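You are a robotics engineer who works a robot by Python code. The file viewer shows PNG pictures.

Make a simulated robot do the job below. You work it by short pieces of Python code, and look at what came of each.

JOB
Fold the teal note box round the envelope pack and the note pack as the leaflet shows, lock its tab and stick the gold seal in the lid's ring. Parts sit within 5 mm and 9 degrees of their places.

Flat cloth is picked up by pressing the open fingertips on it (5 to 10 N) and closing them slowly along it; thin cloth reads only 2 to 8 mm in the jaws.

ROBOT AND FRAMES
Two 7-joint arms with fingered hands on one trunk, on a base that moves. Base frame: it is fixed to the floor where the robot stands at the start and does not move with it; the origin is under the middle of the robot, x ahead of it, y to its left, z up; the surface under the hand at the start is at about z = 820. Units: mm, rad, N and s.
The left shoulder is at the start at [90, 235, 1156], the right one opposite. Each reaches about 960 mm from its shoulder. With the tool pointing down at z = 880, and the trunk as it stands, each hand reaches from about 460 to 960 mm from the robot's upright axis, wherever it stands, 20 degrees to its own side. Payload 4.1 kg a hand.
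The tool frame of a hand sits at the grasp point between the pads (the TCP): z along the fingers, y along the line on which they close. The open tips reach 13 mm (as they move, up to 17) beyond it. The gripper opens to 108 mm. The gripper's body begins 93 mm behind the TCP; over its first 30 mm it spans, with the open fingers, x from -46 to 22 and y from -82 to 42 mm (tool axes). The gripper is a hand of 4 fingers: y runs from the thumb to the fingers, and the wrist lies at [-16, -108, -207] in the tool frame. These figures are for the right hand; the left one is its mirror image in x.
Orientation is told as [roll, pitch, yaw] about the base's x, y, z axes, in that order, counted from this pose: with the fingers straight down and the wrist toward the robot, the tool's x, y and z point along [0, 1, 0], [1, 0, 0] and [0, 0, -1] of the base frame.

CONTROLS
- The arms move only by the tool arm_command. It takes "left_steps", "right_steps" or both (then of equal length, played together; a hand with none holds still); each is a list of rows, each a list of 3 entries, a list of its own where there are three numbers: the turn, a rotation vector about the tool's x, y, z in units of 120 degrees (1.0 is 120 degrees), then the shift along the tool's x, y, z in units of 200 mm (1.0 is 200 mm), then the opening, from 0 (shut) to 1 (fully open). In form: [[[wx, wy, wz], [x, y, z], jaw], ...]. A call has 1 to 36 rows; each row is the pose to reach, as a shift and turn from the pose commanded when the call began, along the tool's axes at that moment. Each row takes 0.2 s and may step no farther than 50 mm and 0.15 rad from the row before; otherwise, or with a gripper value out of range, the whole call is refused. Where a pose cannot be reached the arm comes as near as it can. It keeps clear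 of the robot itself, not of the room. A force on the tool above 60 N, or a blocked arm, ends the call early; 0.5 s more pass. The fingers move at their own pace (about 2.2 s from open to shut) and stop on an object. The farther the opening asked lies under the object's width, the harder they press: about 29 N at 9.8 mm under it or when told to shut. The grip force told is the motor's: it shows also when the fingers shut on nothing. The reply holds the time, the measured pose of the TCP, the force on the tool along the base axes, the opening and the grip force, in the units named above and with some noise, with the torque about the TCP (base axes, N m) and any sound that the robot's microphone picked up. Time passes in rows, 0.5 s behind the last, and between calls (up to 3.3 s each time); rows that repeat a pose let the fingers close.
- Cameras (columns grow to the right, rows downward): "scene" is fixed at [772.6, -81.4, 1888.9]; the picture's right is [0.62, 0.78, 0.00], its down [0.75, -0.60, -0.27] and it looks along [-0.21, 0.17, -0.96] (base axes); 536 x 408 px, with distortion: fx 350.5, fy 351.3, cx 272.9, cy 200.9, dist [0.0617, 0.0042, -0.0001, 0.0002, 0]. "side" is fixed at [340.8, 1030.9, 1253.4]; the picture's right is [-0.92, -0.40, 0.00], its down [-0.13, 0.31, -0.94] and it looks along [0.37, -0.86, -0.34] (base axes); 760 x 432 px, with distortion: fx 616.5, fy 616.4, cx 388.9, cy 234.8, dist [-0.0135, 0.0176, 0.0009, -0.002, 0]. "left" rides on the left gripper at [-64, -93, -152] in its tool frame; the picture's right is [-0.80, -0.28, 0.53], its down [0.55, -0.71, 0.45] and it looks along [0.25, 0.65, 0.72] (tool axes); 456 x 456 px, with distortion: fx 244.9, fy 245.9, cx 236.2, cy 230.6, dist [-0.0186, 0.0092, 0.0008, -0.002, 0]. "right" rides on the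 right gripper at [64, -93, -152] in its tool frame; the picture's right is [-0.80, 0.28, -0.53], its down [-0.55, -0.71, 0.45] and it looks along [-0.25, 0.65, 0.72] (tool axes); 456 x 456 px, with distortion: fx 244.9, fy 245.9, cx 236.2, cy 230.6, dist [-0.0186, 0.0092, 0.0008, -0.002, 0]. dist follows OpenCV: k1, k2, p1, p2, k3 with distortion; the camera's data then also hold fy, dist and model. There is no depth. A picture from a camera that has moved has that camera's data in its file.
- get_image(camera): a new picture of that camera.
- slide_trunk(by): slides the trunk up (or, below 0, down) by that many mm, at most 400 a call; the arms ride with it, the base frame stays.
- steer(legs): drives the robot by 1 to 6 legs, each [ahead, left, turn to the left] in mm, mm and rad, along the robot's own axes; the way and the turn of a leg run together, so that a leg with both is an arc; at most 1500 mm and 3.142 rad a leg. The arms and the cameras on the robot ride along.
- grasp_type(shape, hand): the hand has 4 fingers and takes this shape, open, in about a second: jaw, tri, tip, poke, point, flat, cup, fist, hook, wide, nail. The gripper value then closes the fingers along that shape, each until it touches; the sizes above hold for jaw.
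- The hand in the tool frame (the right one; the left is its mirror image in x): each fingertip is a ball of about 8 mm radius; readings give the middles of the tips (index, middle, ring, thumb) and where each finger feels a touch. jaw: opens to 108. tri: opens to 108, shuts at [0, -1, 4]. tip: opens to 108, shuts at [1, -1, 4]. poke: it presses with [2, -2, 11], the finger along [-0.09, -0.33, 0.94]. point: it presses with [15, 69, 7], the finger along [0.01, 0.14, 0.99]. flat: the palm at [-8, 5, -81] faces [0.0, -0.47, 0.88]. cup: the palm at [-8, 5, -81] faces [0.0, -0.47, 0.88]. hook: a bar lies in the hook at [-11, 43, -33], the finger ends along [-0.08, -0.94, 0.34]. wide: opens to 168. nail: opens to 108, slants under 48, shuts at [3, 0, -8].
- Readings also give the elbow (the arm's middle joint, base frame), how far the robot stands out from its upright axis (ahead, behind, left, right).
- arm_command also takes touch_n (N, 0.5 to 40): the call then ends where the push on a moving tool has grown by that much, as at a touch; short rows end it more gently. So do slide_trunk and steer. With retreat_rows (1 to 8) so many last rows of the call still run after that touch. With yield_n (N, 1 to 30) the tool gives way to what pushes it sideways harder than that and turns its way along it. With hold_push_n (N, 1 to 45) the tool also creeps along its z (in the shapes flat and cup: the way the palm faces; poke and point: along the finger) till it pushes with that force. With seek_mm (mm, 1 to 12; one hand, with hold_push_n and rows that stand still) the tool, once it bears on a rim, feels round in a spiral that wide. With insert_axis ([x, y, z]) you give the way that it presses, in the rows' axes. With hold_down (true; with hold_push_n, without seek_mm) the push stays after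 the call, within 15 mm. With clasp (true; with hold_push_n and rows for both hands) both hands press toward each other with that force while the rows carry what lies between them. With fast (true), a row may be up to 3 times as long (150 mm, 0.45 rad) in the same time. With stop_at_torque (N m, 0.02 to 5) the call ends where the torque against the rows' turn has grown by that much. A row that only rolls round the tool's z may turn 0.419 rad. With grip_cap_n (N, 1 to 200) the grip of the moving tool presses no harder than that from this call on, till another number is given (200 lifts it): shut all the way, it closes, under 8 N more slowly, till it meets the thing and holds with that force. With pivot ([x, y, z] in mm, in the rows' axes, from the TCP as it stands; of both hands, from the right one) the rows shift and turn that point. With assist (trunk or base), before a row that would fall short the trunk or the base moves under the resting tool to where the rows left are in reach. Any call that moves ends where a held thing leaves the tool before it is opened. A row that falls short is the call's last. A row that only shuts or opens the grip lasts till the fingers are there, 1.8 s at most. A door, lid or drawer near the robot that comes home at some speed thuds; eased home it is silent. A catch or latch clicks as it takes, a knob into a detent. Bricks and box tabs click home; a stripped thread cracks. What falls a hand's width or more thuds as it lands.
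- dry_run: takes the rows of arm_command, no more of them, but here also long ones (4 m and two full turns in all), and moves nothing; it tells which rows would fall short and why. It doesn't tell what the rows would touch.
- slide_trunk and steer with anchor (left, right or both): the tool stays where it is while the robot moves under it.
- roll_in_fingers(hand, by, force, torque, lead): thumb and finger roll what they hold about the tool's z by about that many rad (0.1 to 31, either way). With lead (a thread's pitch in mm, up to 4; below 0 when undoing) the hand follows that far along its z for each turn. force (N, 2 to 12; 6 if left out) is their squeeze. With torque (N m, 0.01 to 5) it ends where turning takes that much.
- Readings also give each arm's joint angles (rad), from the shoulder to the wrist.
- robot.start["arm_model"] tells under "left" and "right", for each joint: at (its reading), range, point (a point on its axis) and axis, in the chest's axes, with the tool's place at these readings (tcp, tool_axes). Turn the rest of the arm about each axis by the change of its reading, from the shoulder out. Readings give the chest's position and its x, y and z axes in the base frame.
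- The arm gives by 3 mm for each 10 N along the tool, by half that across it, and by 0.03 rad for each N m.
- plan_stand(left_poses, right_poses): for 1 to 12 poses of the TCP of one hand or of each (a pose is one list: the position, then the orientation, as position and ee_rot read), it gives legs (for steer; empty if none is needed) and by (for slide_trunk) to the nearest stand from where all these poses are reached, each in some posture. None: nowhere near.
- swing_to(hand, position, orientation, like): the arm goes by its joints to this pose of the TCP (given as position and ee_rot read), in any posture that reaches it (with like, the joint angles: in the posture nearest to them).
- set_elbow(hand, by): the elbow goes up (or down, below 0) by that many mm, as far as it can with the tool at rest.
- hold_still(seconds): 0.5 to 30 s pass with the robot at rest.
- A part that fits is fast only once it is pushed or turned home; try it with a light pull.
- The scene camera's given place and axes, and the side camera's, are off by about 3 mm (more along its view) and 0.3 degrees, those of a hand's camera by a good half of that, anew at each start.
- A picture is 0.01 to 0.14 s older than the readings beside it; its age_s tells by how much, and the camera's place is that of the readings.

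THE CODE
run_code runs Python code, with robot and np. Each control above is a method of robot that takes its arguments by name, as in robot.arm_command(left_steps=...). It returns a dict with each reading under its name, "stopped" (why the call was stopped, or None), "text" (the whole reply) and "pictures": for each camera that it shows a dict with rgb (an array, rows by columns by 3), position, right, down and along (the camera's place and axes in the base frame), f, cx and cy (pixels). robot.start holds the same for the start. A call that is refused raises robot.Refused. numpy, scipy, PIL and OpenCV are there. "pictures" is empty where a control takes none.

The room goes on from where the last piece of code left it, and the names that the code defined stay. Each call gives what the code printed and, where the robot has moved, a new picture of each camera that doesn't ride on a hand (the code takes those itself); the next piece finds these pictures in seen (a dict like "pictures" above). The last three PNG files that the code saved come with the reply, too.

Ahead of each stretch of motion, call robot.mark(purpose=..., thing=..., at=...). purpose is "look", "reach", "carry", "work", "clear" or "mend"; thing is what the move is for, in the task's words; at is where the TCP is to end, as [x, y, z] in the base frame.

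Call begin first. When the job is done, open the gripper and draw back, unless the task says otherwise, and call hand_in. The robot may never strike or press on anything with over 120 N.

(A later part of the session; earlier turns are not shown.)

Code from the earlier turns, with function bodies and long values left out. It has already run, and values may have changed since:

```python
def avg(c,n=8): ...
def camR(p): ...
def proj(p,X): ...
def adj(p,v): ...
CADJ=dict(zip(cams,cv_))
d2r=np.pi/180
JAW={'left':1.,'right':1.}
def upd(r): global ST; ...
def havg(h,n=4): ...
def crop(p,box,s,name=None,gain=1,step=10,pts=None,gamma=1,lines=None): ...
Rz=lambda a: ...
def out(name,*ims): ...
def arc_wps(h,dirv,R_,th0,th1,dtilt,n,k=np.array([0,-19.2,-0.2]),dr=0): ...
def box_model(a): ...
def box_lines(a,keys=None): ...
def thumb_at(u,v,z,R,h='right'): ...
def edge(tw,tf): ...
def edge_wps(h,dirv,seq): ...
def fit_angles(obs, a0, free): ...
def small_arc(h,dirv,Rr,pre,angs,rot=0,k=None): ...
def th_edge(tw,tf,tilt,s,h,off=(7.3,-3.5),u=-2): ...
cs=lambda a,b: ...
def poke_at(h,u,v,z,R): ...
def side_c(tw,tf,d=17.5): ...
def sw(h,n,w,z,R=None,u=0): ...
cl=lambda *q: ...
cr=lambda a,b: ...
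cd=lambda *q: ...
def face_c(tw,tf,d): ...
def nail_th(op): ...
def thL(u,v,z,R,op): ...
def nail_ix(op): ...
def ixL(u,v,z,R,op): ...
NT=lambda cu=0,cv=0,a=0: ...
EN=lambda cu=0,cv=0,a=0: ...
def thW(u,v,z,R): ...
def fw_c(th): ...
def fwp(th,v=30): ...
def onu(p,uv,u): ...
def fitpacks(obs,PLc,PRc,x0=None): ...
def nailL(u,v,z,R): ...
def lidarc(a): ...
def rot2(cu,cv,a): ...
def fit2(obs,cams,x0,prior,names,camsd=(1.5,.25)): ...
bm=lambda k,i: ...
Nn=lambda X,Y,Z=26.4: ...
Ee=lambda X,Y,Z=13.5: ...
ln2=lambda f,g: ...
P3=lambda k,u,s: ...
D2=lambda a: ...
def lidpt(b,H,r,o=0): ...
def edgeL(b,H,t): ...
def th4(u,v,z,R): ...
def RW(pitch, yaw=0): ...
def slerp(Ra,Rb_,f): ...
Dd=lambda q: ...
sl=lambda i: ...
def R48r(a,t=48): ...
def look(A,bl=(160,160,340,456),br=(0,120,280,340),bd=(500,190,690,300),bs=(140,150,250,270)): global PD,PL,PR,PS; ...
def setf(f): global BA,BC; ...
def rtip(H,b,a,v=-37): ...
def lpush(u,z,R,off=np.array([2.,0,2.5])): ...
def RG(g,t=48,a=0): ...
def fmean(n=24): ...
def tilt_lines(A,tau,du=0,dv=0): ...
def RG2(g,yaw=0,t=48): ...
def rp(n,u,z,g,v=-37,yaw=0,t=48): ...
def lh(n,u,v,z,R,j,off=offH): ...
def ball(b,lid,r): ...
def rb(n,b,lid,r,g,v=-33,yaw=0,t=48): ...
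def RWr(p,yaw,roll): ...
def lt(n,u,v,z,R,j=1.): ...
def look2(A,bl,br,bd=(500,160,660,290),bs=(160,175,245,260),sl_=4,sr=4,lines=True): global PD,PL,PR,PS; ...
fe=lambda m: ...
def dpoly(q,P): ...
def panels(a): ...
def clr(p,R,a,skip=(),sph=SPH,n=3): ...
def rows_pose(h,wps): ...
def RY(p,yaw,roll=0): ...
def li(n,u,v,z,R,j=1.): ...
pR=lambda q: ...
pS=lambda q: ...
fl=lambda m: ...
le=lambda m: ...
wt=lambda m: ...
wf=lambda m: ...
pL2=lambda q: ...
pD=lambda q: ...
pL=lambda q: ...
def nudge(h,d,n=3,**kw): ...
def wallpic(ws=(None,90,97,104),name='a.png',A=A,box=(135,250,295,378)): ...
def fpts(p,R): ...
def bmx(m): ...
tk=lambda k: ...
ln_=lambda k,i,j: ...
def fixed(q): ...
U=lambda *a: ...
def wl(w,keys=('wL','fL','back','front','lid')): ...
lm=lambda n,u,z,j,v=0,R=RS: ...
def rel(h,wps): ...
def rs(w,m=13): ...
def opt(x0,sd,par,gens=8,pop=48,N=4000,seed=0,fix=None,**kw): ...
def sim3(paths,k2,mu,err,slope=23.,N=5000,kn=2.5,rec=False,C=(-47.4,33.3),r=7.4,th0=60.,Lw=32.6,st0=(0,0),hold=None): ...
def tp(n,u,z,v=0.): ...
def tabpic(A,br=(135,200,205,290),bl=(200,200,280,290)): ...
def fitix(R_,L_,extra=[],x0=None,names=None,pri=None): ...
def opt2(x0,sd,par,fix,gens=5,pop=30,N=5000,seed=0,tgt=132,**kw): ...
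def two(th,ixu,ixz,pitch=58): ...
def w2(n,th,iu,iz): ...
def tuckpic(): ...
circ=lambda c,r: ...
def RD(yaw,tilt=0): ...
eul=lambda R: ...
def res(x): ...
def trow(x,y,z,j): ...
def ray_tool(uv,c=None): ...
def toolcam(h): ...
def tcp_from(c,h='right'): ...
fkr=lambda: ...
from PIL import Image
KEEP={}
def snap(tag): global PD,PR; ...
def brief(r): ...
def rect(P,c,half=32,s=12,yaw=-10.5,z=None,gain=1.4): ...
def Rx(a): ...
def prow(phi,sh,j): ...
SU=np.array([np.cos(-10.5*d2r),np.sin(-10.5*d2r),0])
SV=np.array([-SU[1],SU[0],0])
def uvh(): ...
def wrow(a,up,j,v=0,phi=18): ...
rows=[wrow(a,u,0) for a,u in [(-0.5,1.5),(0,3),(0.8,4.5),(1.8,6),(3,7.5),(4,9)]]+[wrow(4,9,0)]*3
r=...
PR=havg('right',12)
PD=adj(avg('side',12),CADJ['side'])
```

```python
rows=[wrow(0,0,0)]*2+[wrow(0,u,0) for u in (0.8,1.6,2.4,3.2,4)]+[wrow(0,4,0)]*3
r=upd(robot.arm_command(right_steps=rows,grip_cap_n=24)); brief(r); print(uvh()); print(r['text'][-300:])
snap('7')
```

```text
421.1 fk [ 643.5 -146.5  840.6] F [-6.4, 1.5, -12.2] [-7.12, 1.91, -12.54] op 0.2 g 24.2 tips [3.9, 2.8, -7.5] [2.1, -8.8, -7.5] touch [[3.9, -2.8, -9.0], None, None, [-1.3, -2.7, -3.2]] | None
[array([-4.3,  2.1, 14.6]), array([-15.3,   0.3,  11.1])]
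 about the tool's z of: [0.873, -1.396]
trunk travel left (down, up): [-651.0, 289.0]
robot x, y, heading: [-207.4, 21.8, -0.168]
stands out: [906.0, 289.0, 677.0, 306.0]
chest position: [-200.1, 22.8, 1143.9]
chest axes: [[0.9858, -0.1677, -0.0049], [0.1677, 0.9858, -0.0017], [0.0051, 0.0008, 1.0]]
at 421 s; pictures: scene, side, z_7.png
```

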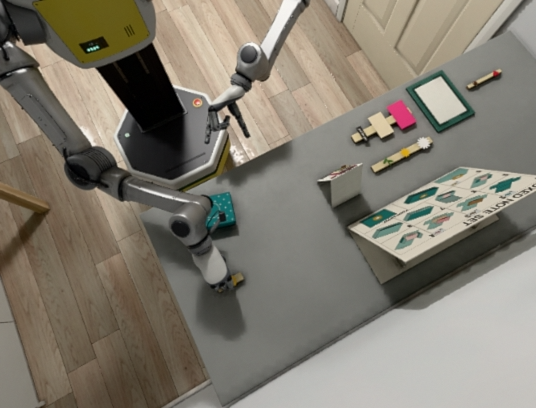

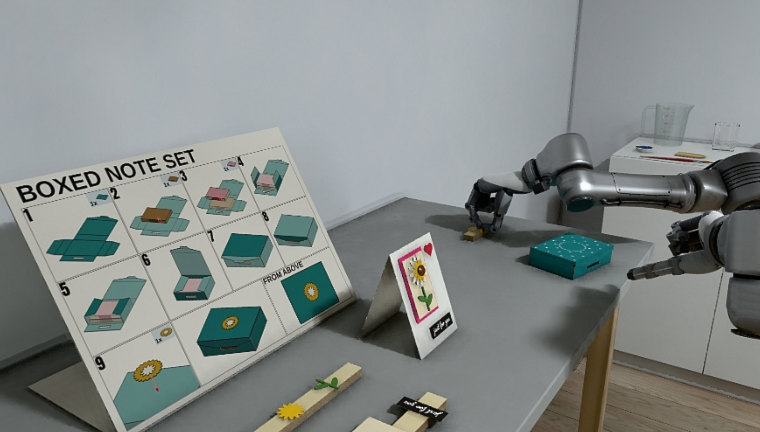

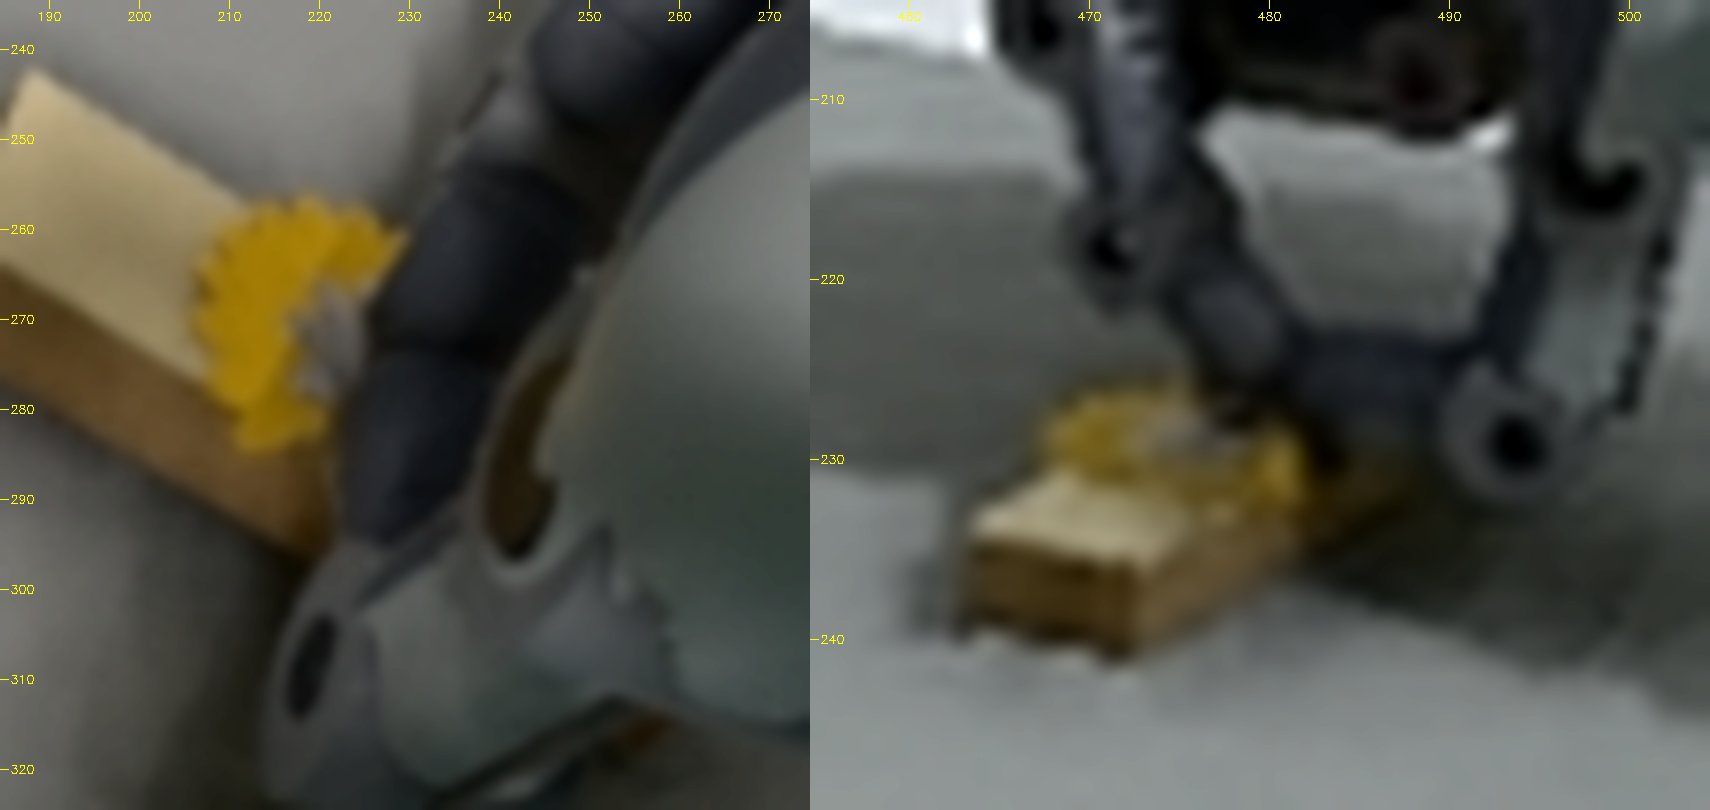

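```python
r=upd(robot.hold_still(seconds=1.0)); brief(r); print(r['right_torque'])
PR=havg('right',12); PD=adj(avg('side',16),CADJ['side']); PS=adj(avg('scene',8),CADJ['scene'])
off=np.array([652.3,-146.2,833.4])
def W(u,v,h): return off+u*SU+v*SV+np.array([0,0,h])
i_,t_=uvh()
bat=[[W(-11,-40,0),W(-11,40,0),W(11,40,0),W(11,-40,0),W(-11,-40,0)]]
out('a.png',crop(PD,(458,208,502,246),20,None,2.0,10,gamma=0.8),crop(PD,(458,208,502,246),20,None,2.0,10,gamma=0.8,pts=[W(*i_),W(*t_),W(-7,0,0.75),W(-11,0,0),W(0,0,1.5),W(19.85,0,1.5)],lines=bat))
PL=havg('left',6); print(proj(PL,W(0,0,0)), camR(PL)@(W(0,0,0)-PL['position']))
Image.fromarray(np.clip(PL['rgb'],0,255).astype(np.uint8)).resize((912,912),Image.LANCZOS).save('b.png')
```

```text
422.1 fk [ 643.5 -146.5  840.7] F [-6.7, 1.8, -11.8] [-6.74, 1.32, -12.37] op 0.2 g 23.7 tips [3.9, 2.8, -7.5] [2.1, -8.8, -7.5] touch [[4.0, -1.6, -7.7], None, None, [-1.8, -2.8, -2.7]] | None
[0.0, 0.01, -0.07]
[268.6  337.35] [ 74.07 242.23 556.34]
at 422 s; pictures: scene, side, a.png, b.png
```

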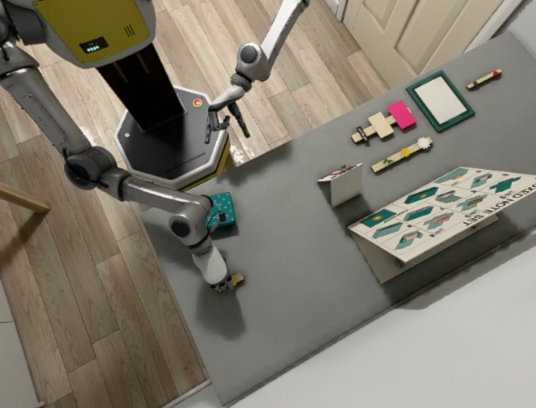

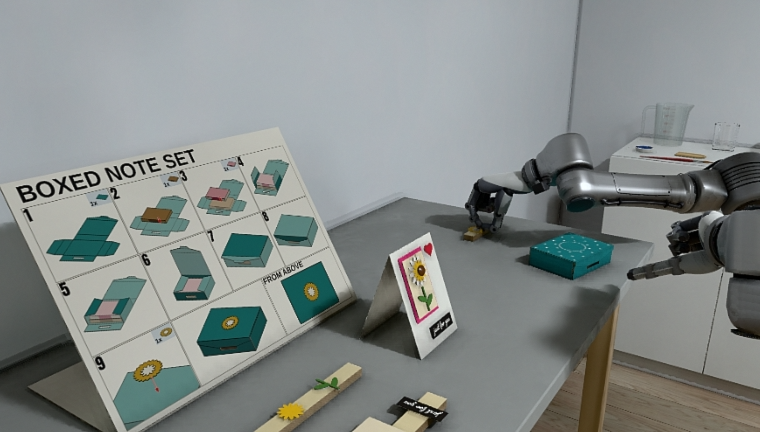

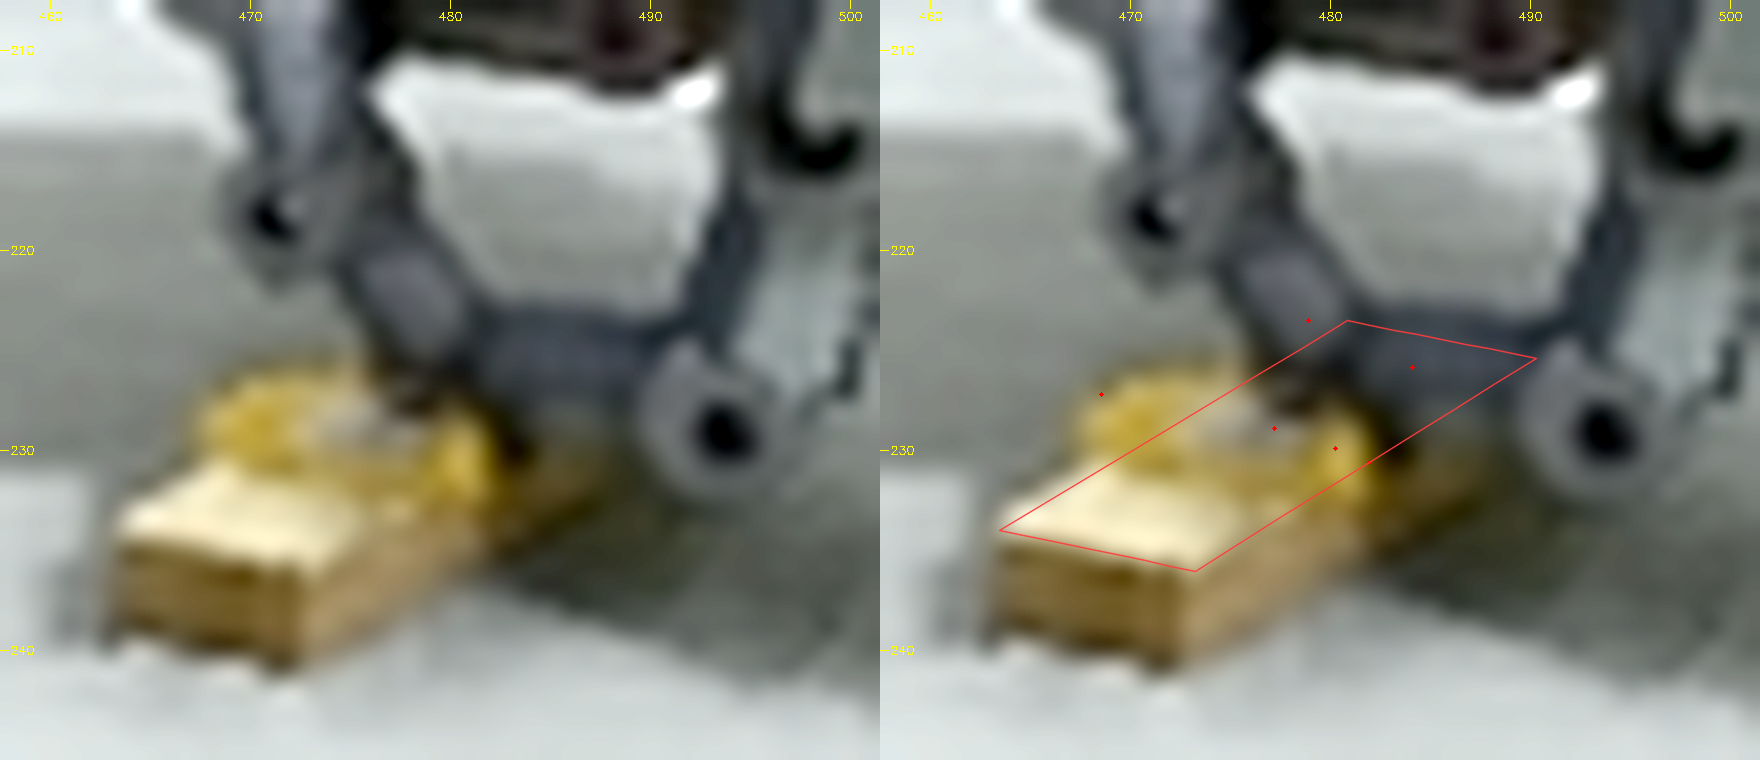

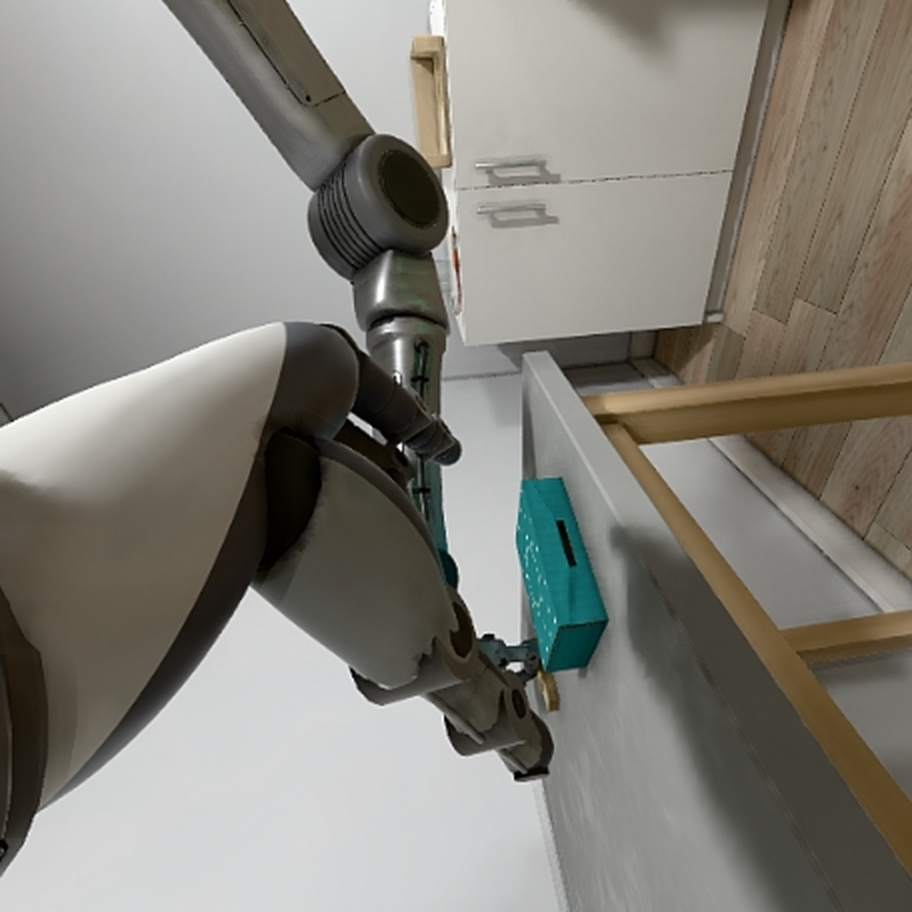

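```python
rows=[wrow(-0.2*u,u,0) for u in (0.8,1.6,2.4,3.2,4,4.8)]+[wrow(-1,4.8,0)]*3
r=upd(robot.arm_command(right_steps=rows,grip_cap_n=200)); brief(r); print(uvh()); print(r['text'][-120:])
snap('8')
```

```text
424.4 fk [ 643.8 -144.6  846.3] F [-3.3, 3.0, -13.9] [-3.2, 1.91, -14.2] op 0.2 g 28.9 tips [3.7, 2.2, -8.9] [2.3, -9.5, -6.3] touch [[-0.4, -1.8, -2.8], None, None, [-2.2, -3.6, -0.7]] | None
[array([-5.3,  3.8, 21.5]), array([-15.6,   2.4,  15.3])]
ition: [-199.3, 23.9, 1144.3]
chest axes: [[0.9858, -0.1676, -0.0055], [0.1676, 0.9858, -0.0018], [0.0057, 0.0009, 1.0]]
at 424 s; pictures: scene, side, z_8.png
```

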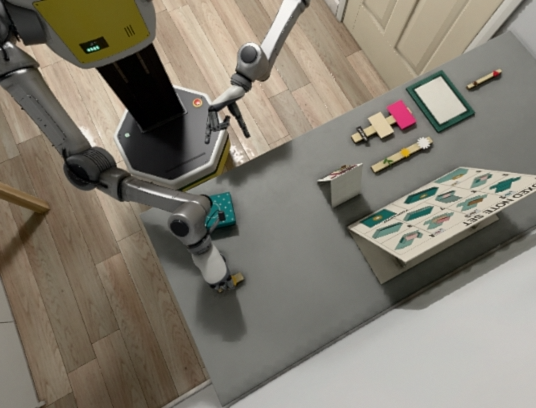

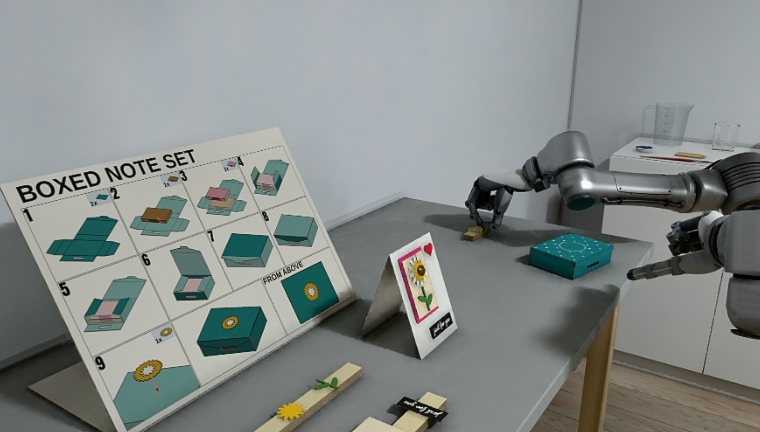

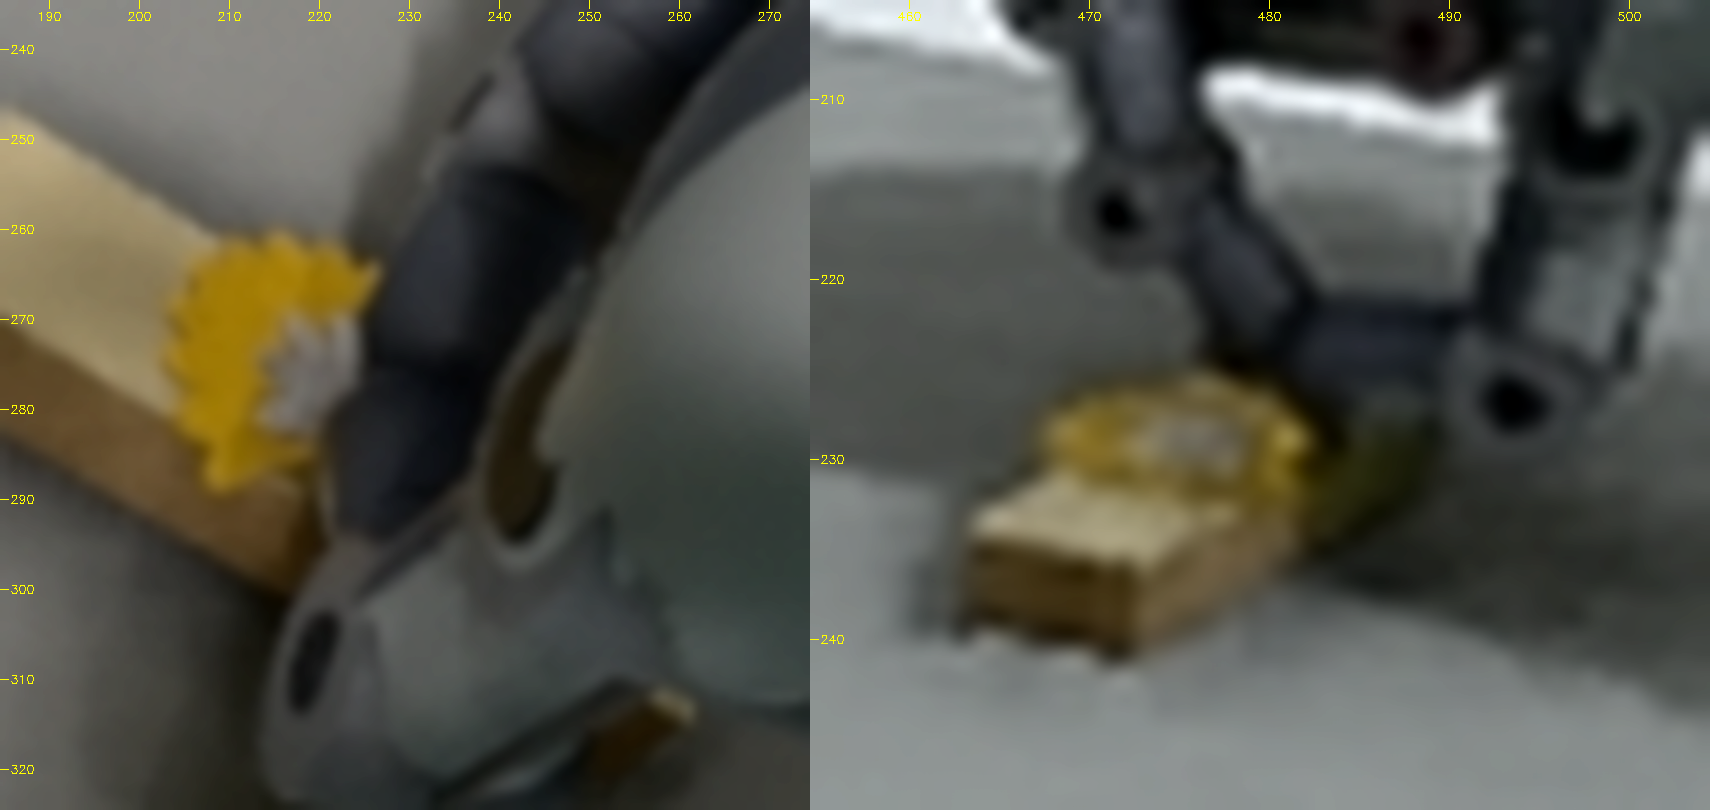

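```python
PR=havg('right',20); KEEP['8']=(PR,)+KEEP['8'][1:]
ims=[rect(KEEP[k][0],(652.3-0+10*SV[0],-146.2+10*SV[1],834.2),half=32,s=9,gain=1.5) for k in ('4','6','8')]
out('a.png',*ims)
out('b.png',crop(PR,(195,250,245,300),18,None,1.9,10,gamma=1.2),crop(adj(avg('side',24),CADJ['side']),(462,215,494,240),36,None,1.6,10))
```

```text
at 424 s; pictures: a.png
```

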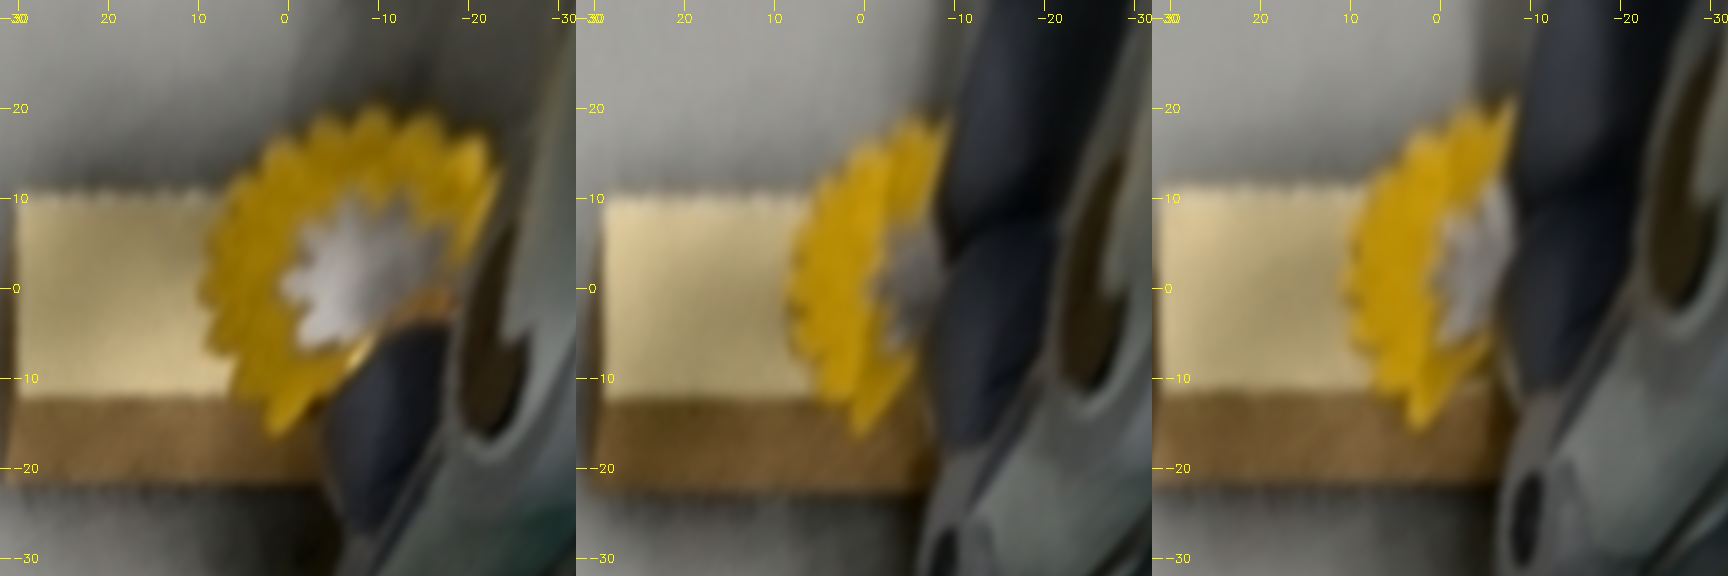

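```python
for k in range(2):
    r=upd(robot.hold_still(seconds=4.0)); brief(r); print(uvh(),r['right_torque'])
snap('9')
```

```text
428.4 fk [ 644.8 -146.6  847. ] F [-5.0, 2.5, -11.1] [-4.35, 2.43, -11.91] op 0.2 g 29.0 tips [3.4, 2.2, -7.7] [1.6, -8.1, -7.0] touch [[-1.0, -1.7, -0.6], None, None, [-2.7, -3.8, 1.0]] | None
[array([-3.6,  1.7, 21. ]), array([-13.2,  -0.1,  17.1])] [0.04, 0.03, -0.03]
432.4 fk [ 644.8 -146.6  847. ] F [-4.5, 2.9, -12.7] [-4.64, 2.53, -11.38] op 0.2 g 28.7 tips [3.4, 2.2, -7.7] [1.6, -8.1, -7.0] touch [[-0.5, -2.1, -1.1], None, None, [-2.4, -2.9, 1.2]] | None
[array([-3.6,  1.6, 21. ]), array([-13.2,  -0.2,  17.1])] [0.01, 0.0, -0.07]
at 432 s; pictures: scene, side, z_9.png
```

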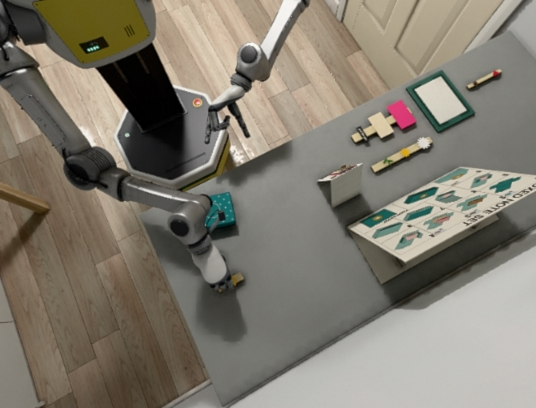

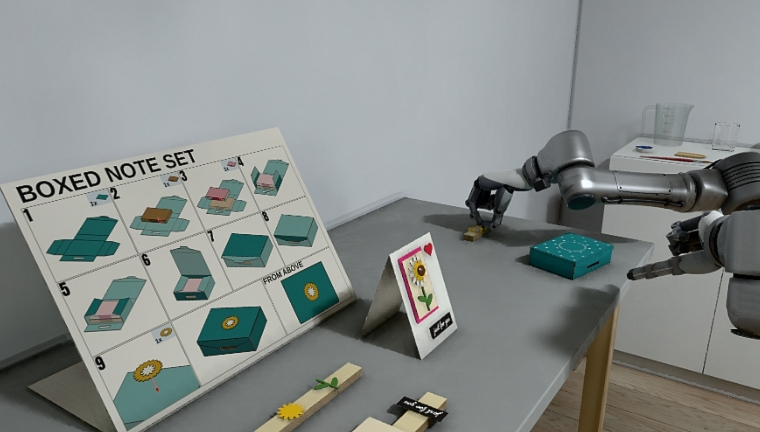

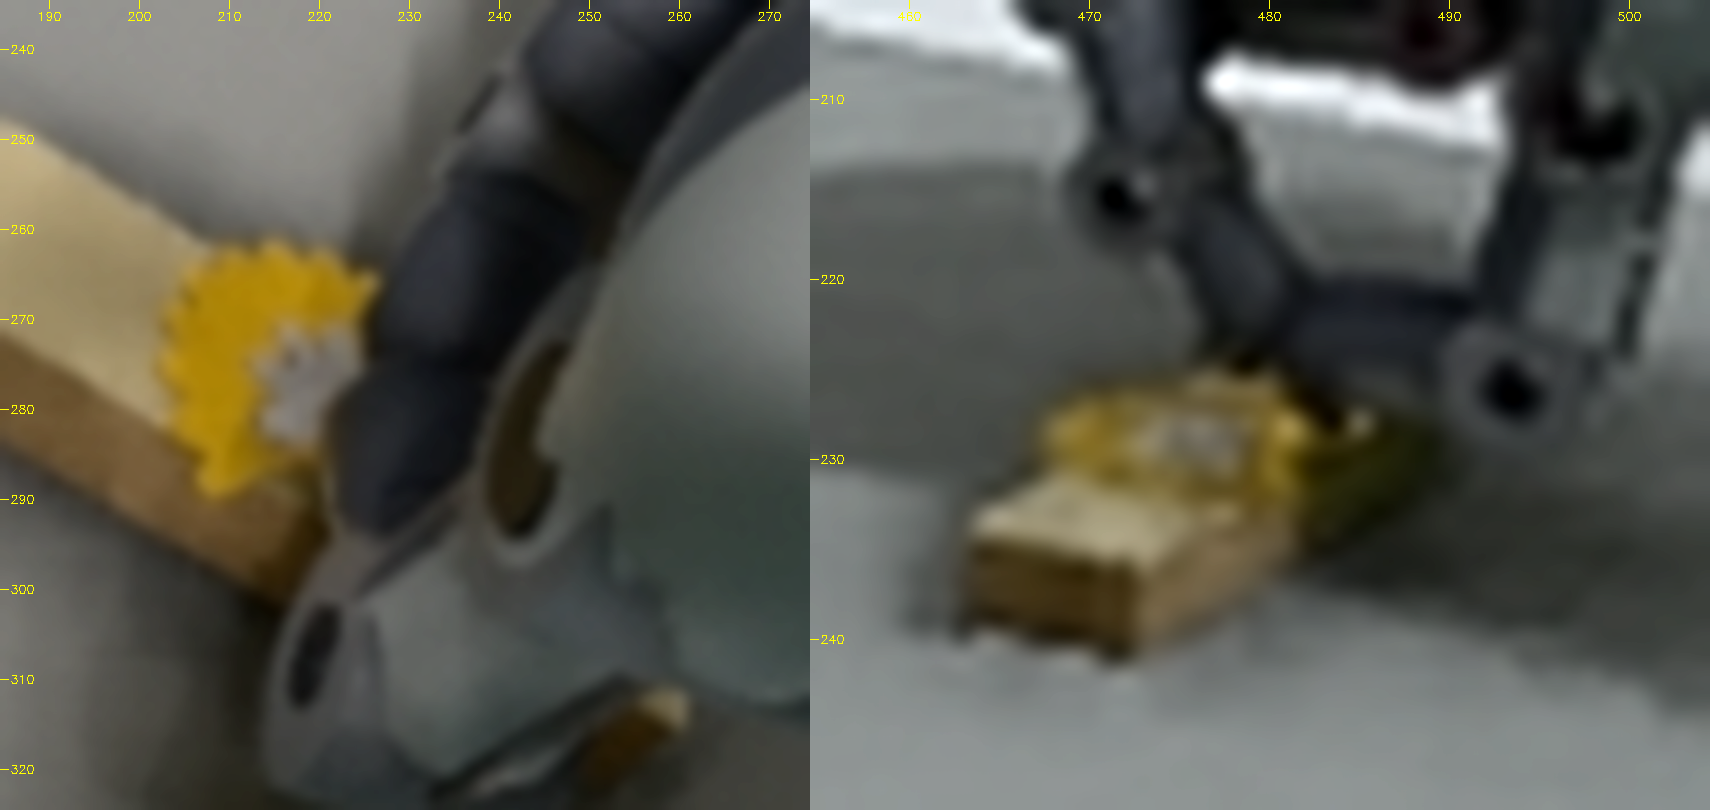

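```python
rows=[]
for k in range(1,9):
    f=k/8; th=(90+40*f)*d2r
    a=-11.75*np.cos(th)+2.5*f; u=11.75*(np.sin(th)-1)-2.0*f
    w=wrow(a,u,0); w[0]=[18*f/120,0,0]; rows.append(w)
rows+=[rows[-1]]*3
print(robot.dry_run(right_steps=rows)['text'][:80])
r=upd(robot.arm_command(right_steps=rows)); brief(r); print(uvh(),r['right_torque'],r['right_ee_rot'])
snap('10')
```

```text
every row is in reach
right fingertips at the last pose, as now bent (base frame
435.8 fk [ 653.6 -148.6  849.2] F [0.0, -0.5, 0.0] [-1.82, 0.17, -1.48] op 0.2 g 29.3 tips [4.6, 3.8, -7.3] [3.2, -3.7, -9.5] touch None | None
[array([ 9.3,  2.6, 22.5]), array([ 1.8,  1.2, 24.7])] [0.02, 0.02, -0.05] [-0.003, -0.007, -0.185]
at 436 s; pictures: scene, side, z_10.png
```

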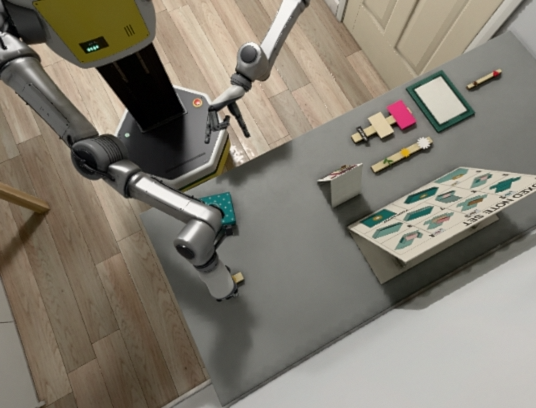

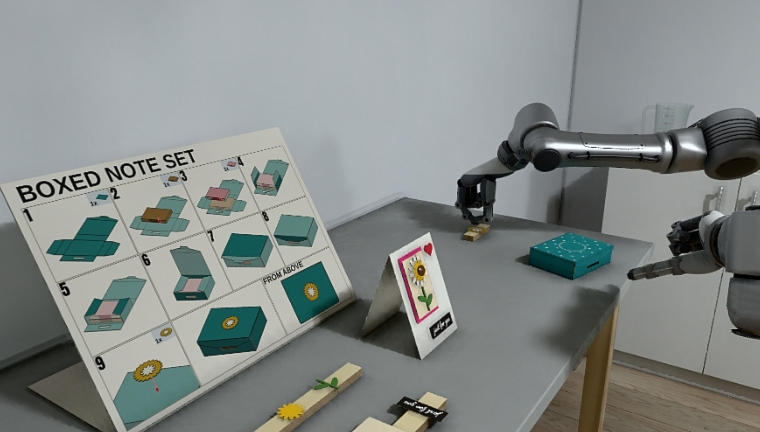

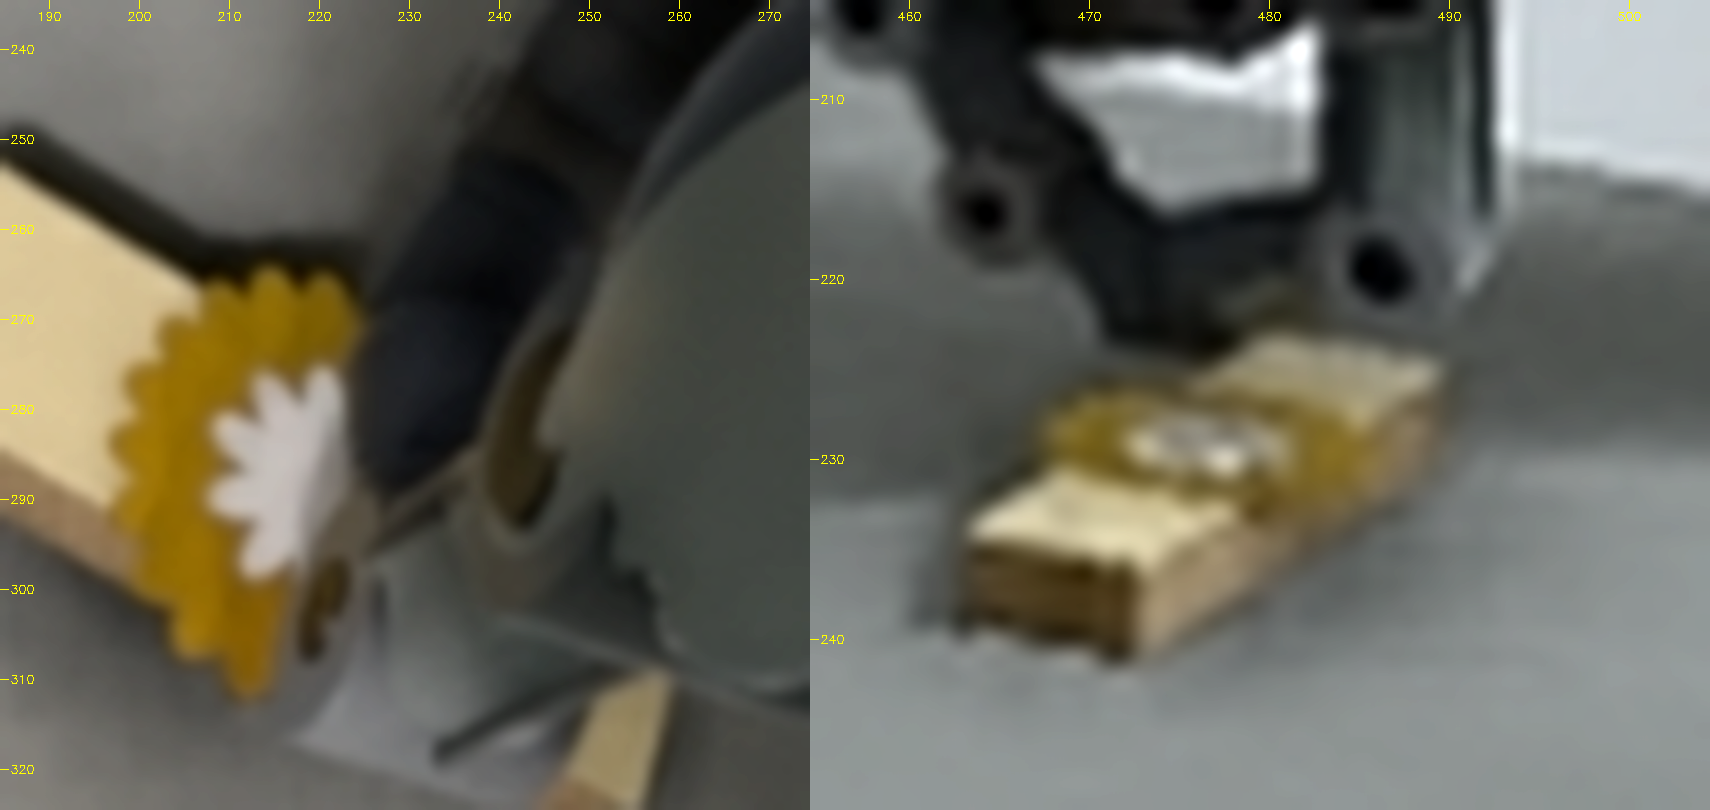

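```python
robot.mark(purpose='mend',thing='gold seal',at=[652.3,-146,832])
du,dv=-5.9,2.0
rows=[trow(dv*f,du*f,z,0.42) for f,z in ((0.3,0),(0.6,2),(0.9,4),(1,6),(1,9),(1,14),(1,19),(1,23),(1,24))]
rows+=[trow(dv,du,24,0.33),trow(dv,du,23.5,0.26),trow(dv,du,21,0.235),trow(dv,du,18,0.22),trow(dv,du,15,0.19),trow(dv,du,13,0.155),trow(dv,du,13,0.12),trow(dv,du,13,0.12),trow(dv,du,13,0.12)]
r=upd(robot.arm_command(right_steps=rows,grip_cap_n=10)); JAW['right']=0.12; brief(r); print(uvh())
snap('11')
out('a.png',rect(KEEP['3'][0],(652.3,-146.2,834.9)),rect(KEEP['11'][0],(652.3,-146.2,834.9)))
```

```text
440.9 fk [ 647.7 -145.5  835.2] F [-2.0, 0.6, -0.9] [-0.63, 0.56, -0.53] op 15.9 g 9.5 tips [1.8, 15.5, -8.0] [0.8, -16.0, -8.7] touch [[-2.6, 11.8, -1.0], None, None, [-4.2, -10.2, -1.5]] | None
[array([14.7,  1.7,  9.4]), array([-16.8,   0.8,   9.7])]
at 441 s; pictures: scene, side, z_11.png, a.png
```

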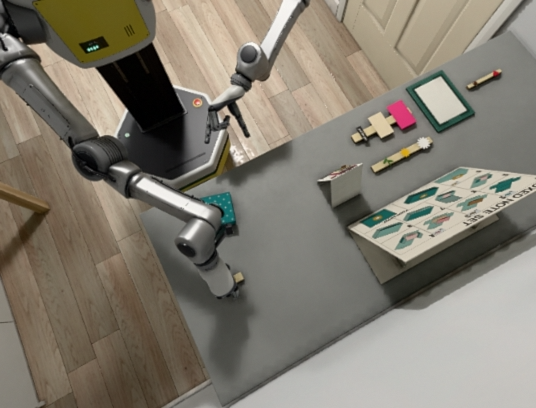

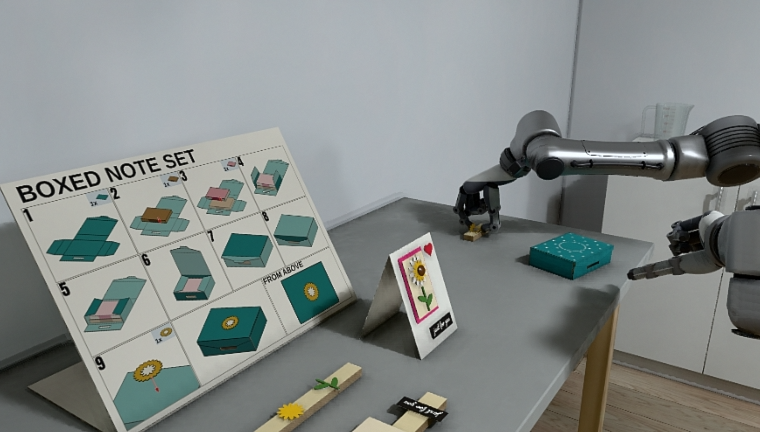

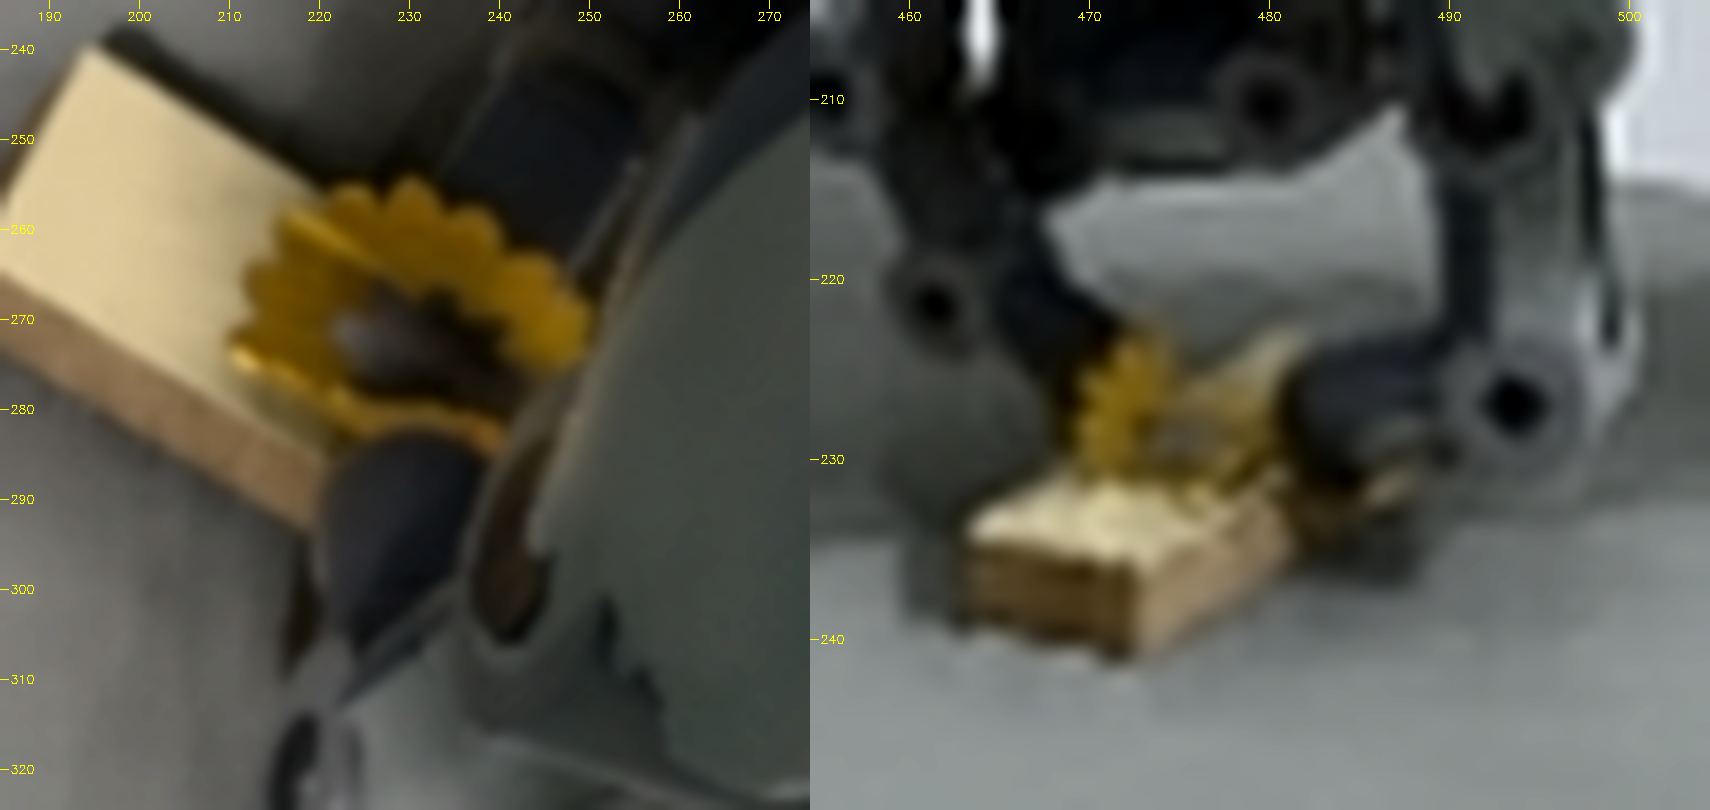

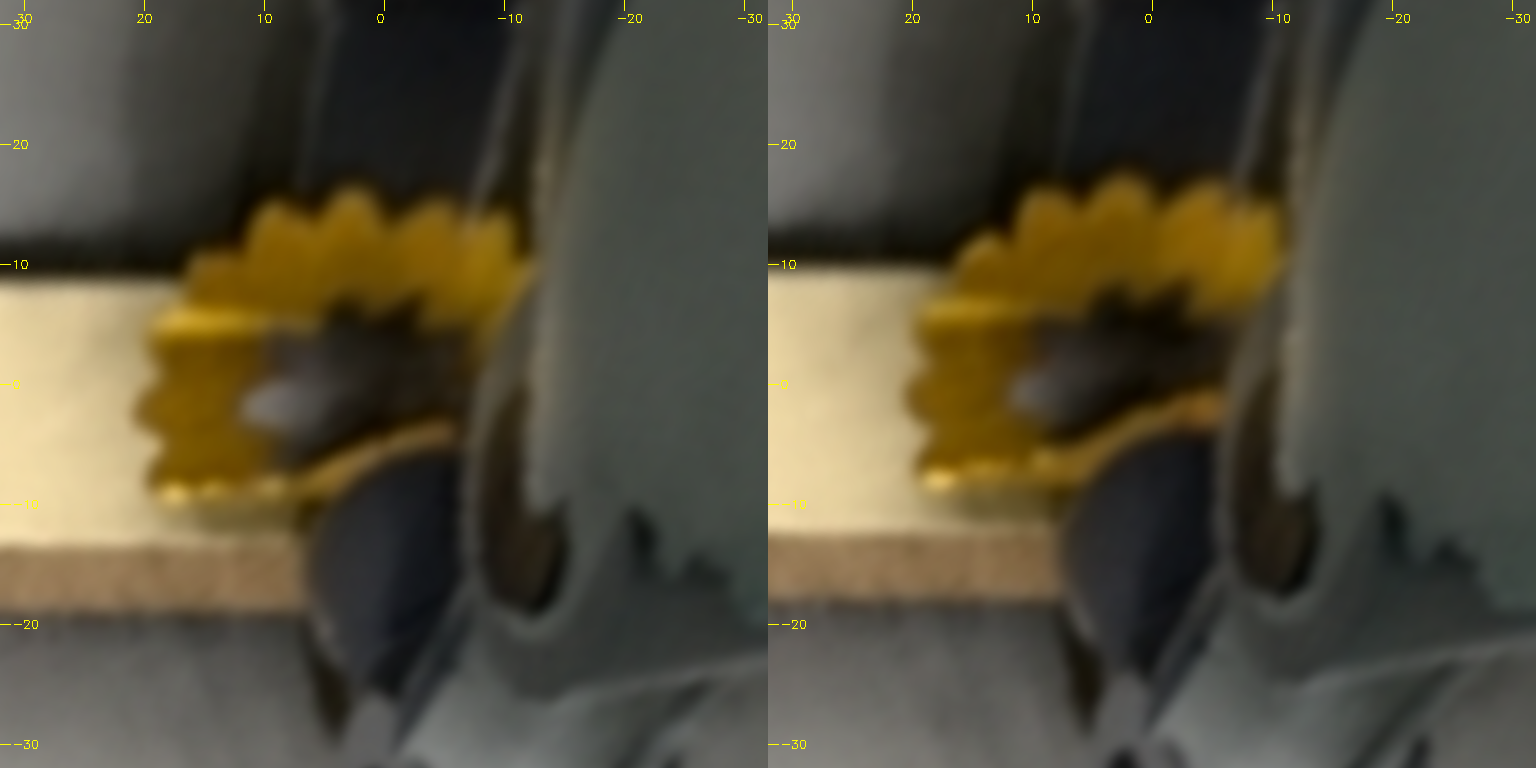

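```python
rows=[trow(1.0,0.5,0,0.1),trow(1.0,0.8,-1,0.1),trow(1.0,0.8,-2,0.1)]+[trow(1.0,0.8,-2,0.1)]*4
r=upd(robot.arm_command(right_steps=rows,grip_cap_n=2)); JAW['right']=0.1; brief(r); print(uvh())
snap('12')
out('a.png',rect(KEEP['11'][0],(652.3,-146.2,834.9)),rect(KEEP['12'][0],(652.3,-146.2,834.9)))
```

```text
442.4 fk [ 649.1 -143.8  836.7] F [-1.0, -0.1, 1.7] [-0.28, -0.51, 0.58] op 13.4 g 2.5 tips [2.0, 13.6, -7.6] [0.7, -12.9, -9.5] touch [None, None, None, [-1.7, -6.4, -2.9]] | None
[array([13.9,  3.8, 10.4]), array([-12.6,   2.6,  12.1])]
at 442 s; pictures: scene, side, z_12.png, a.png
```

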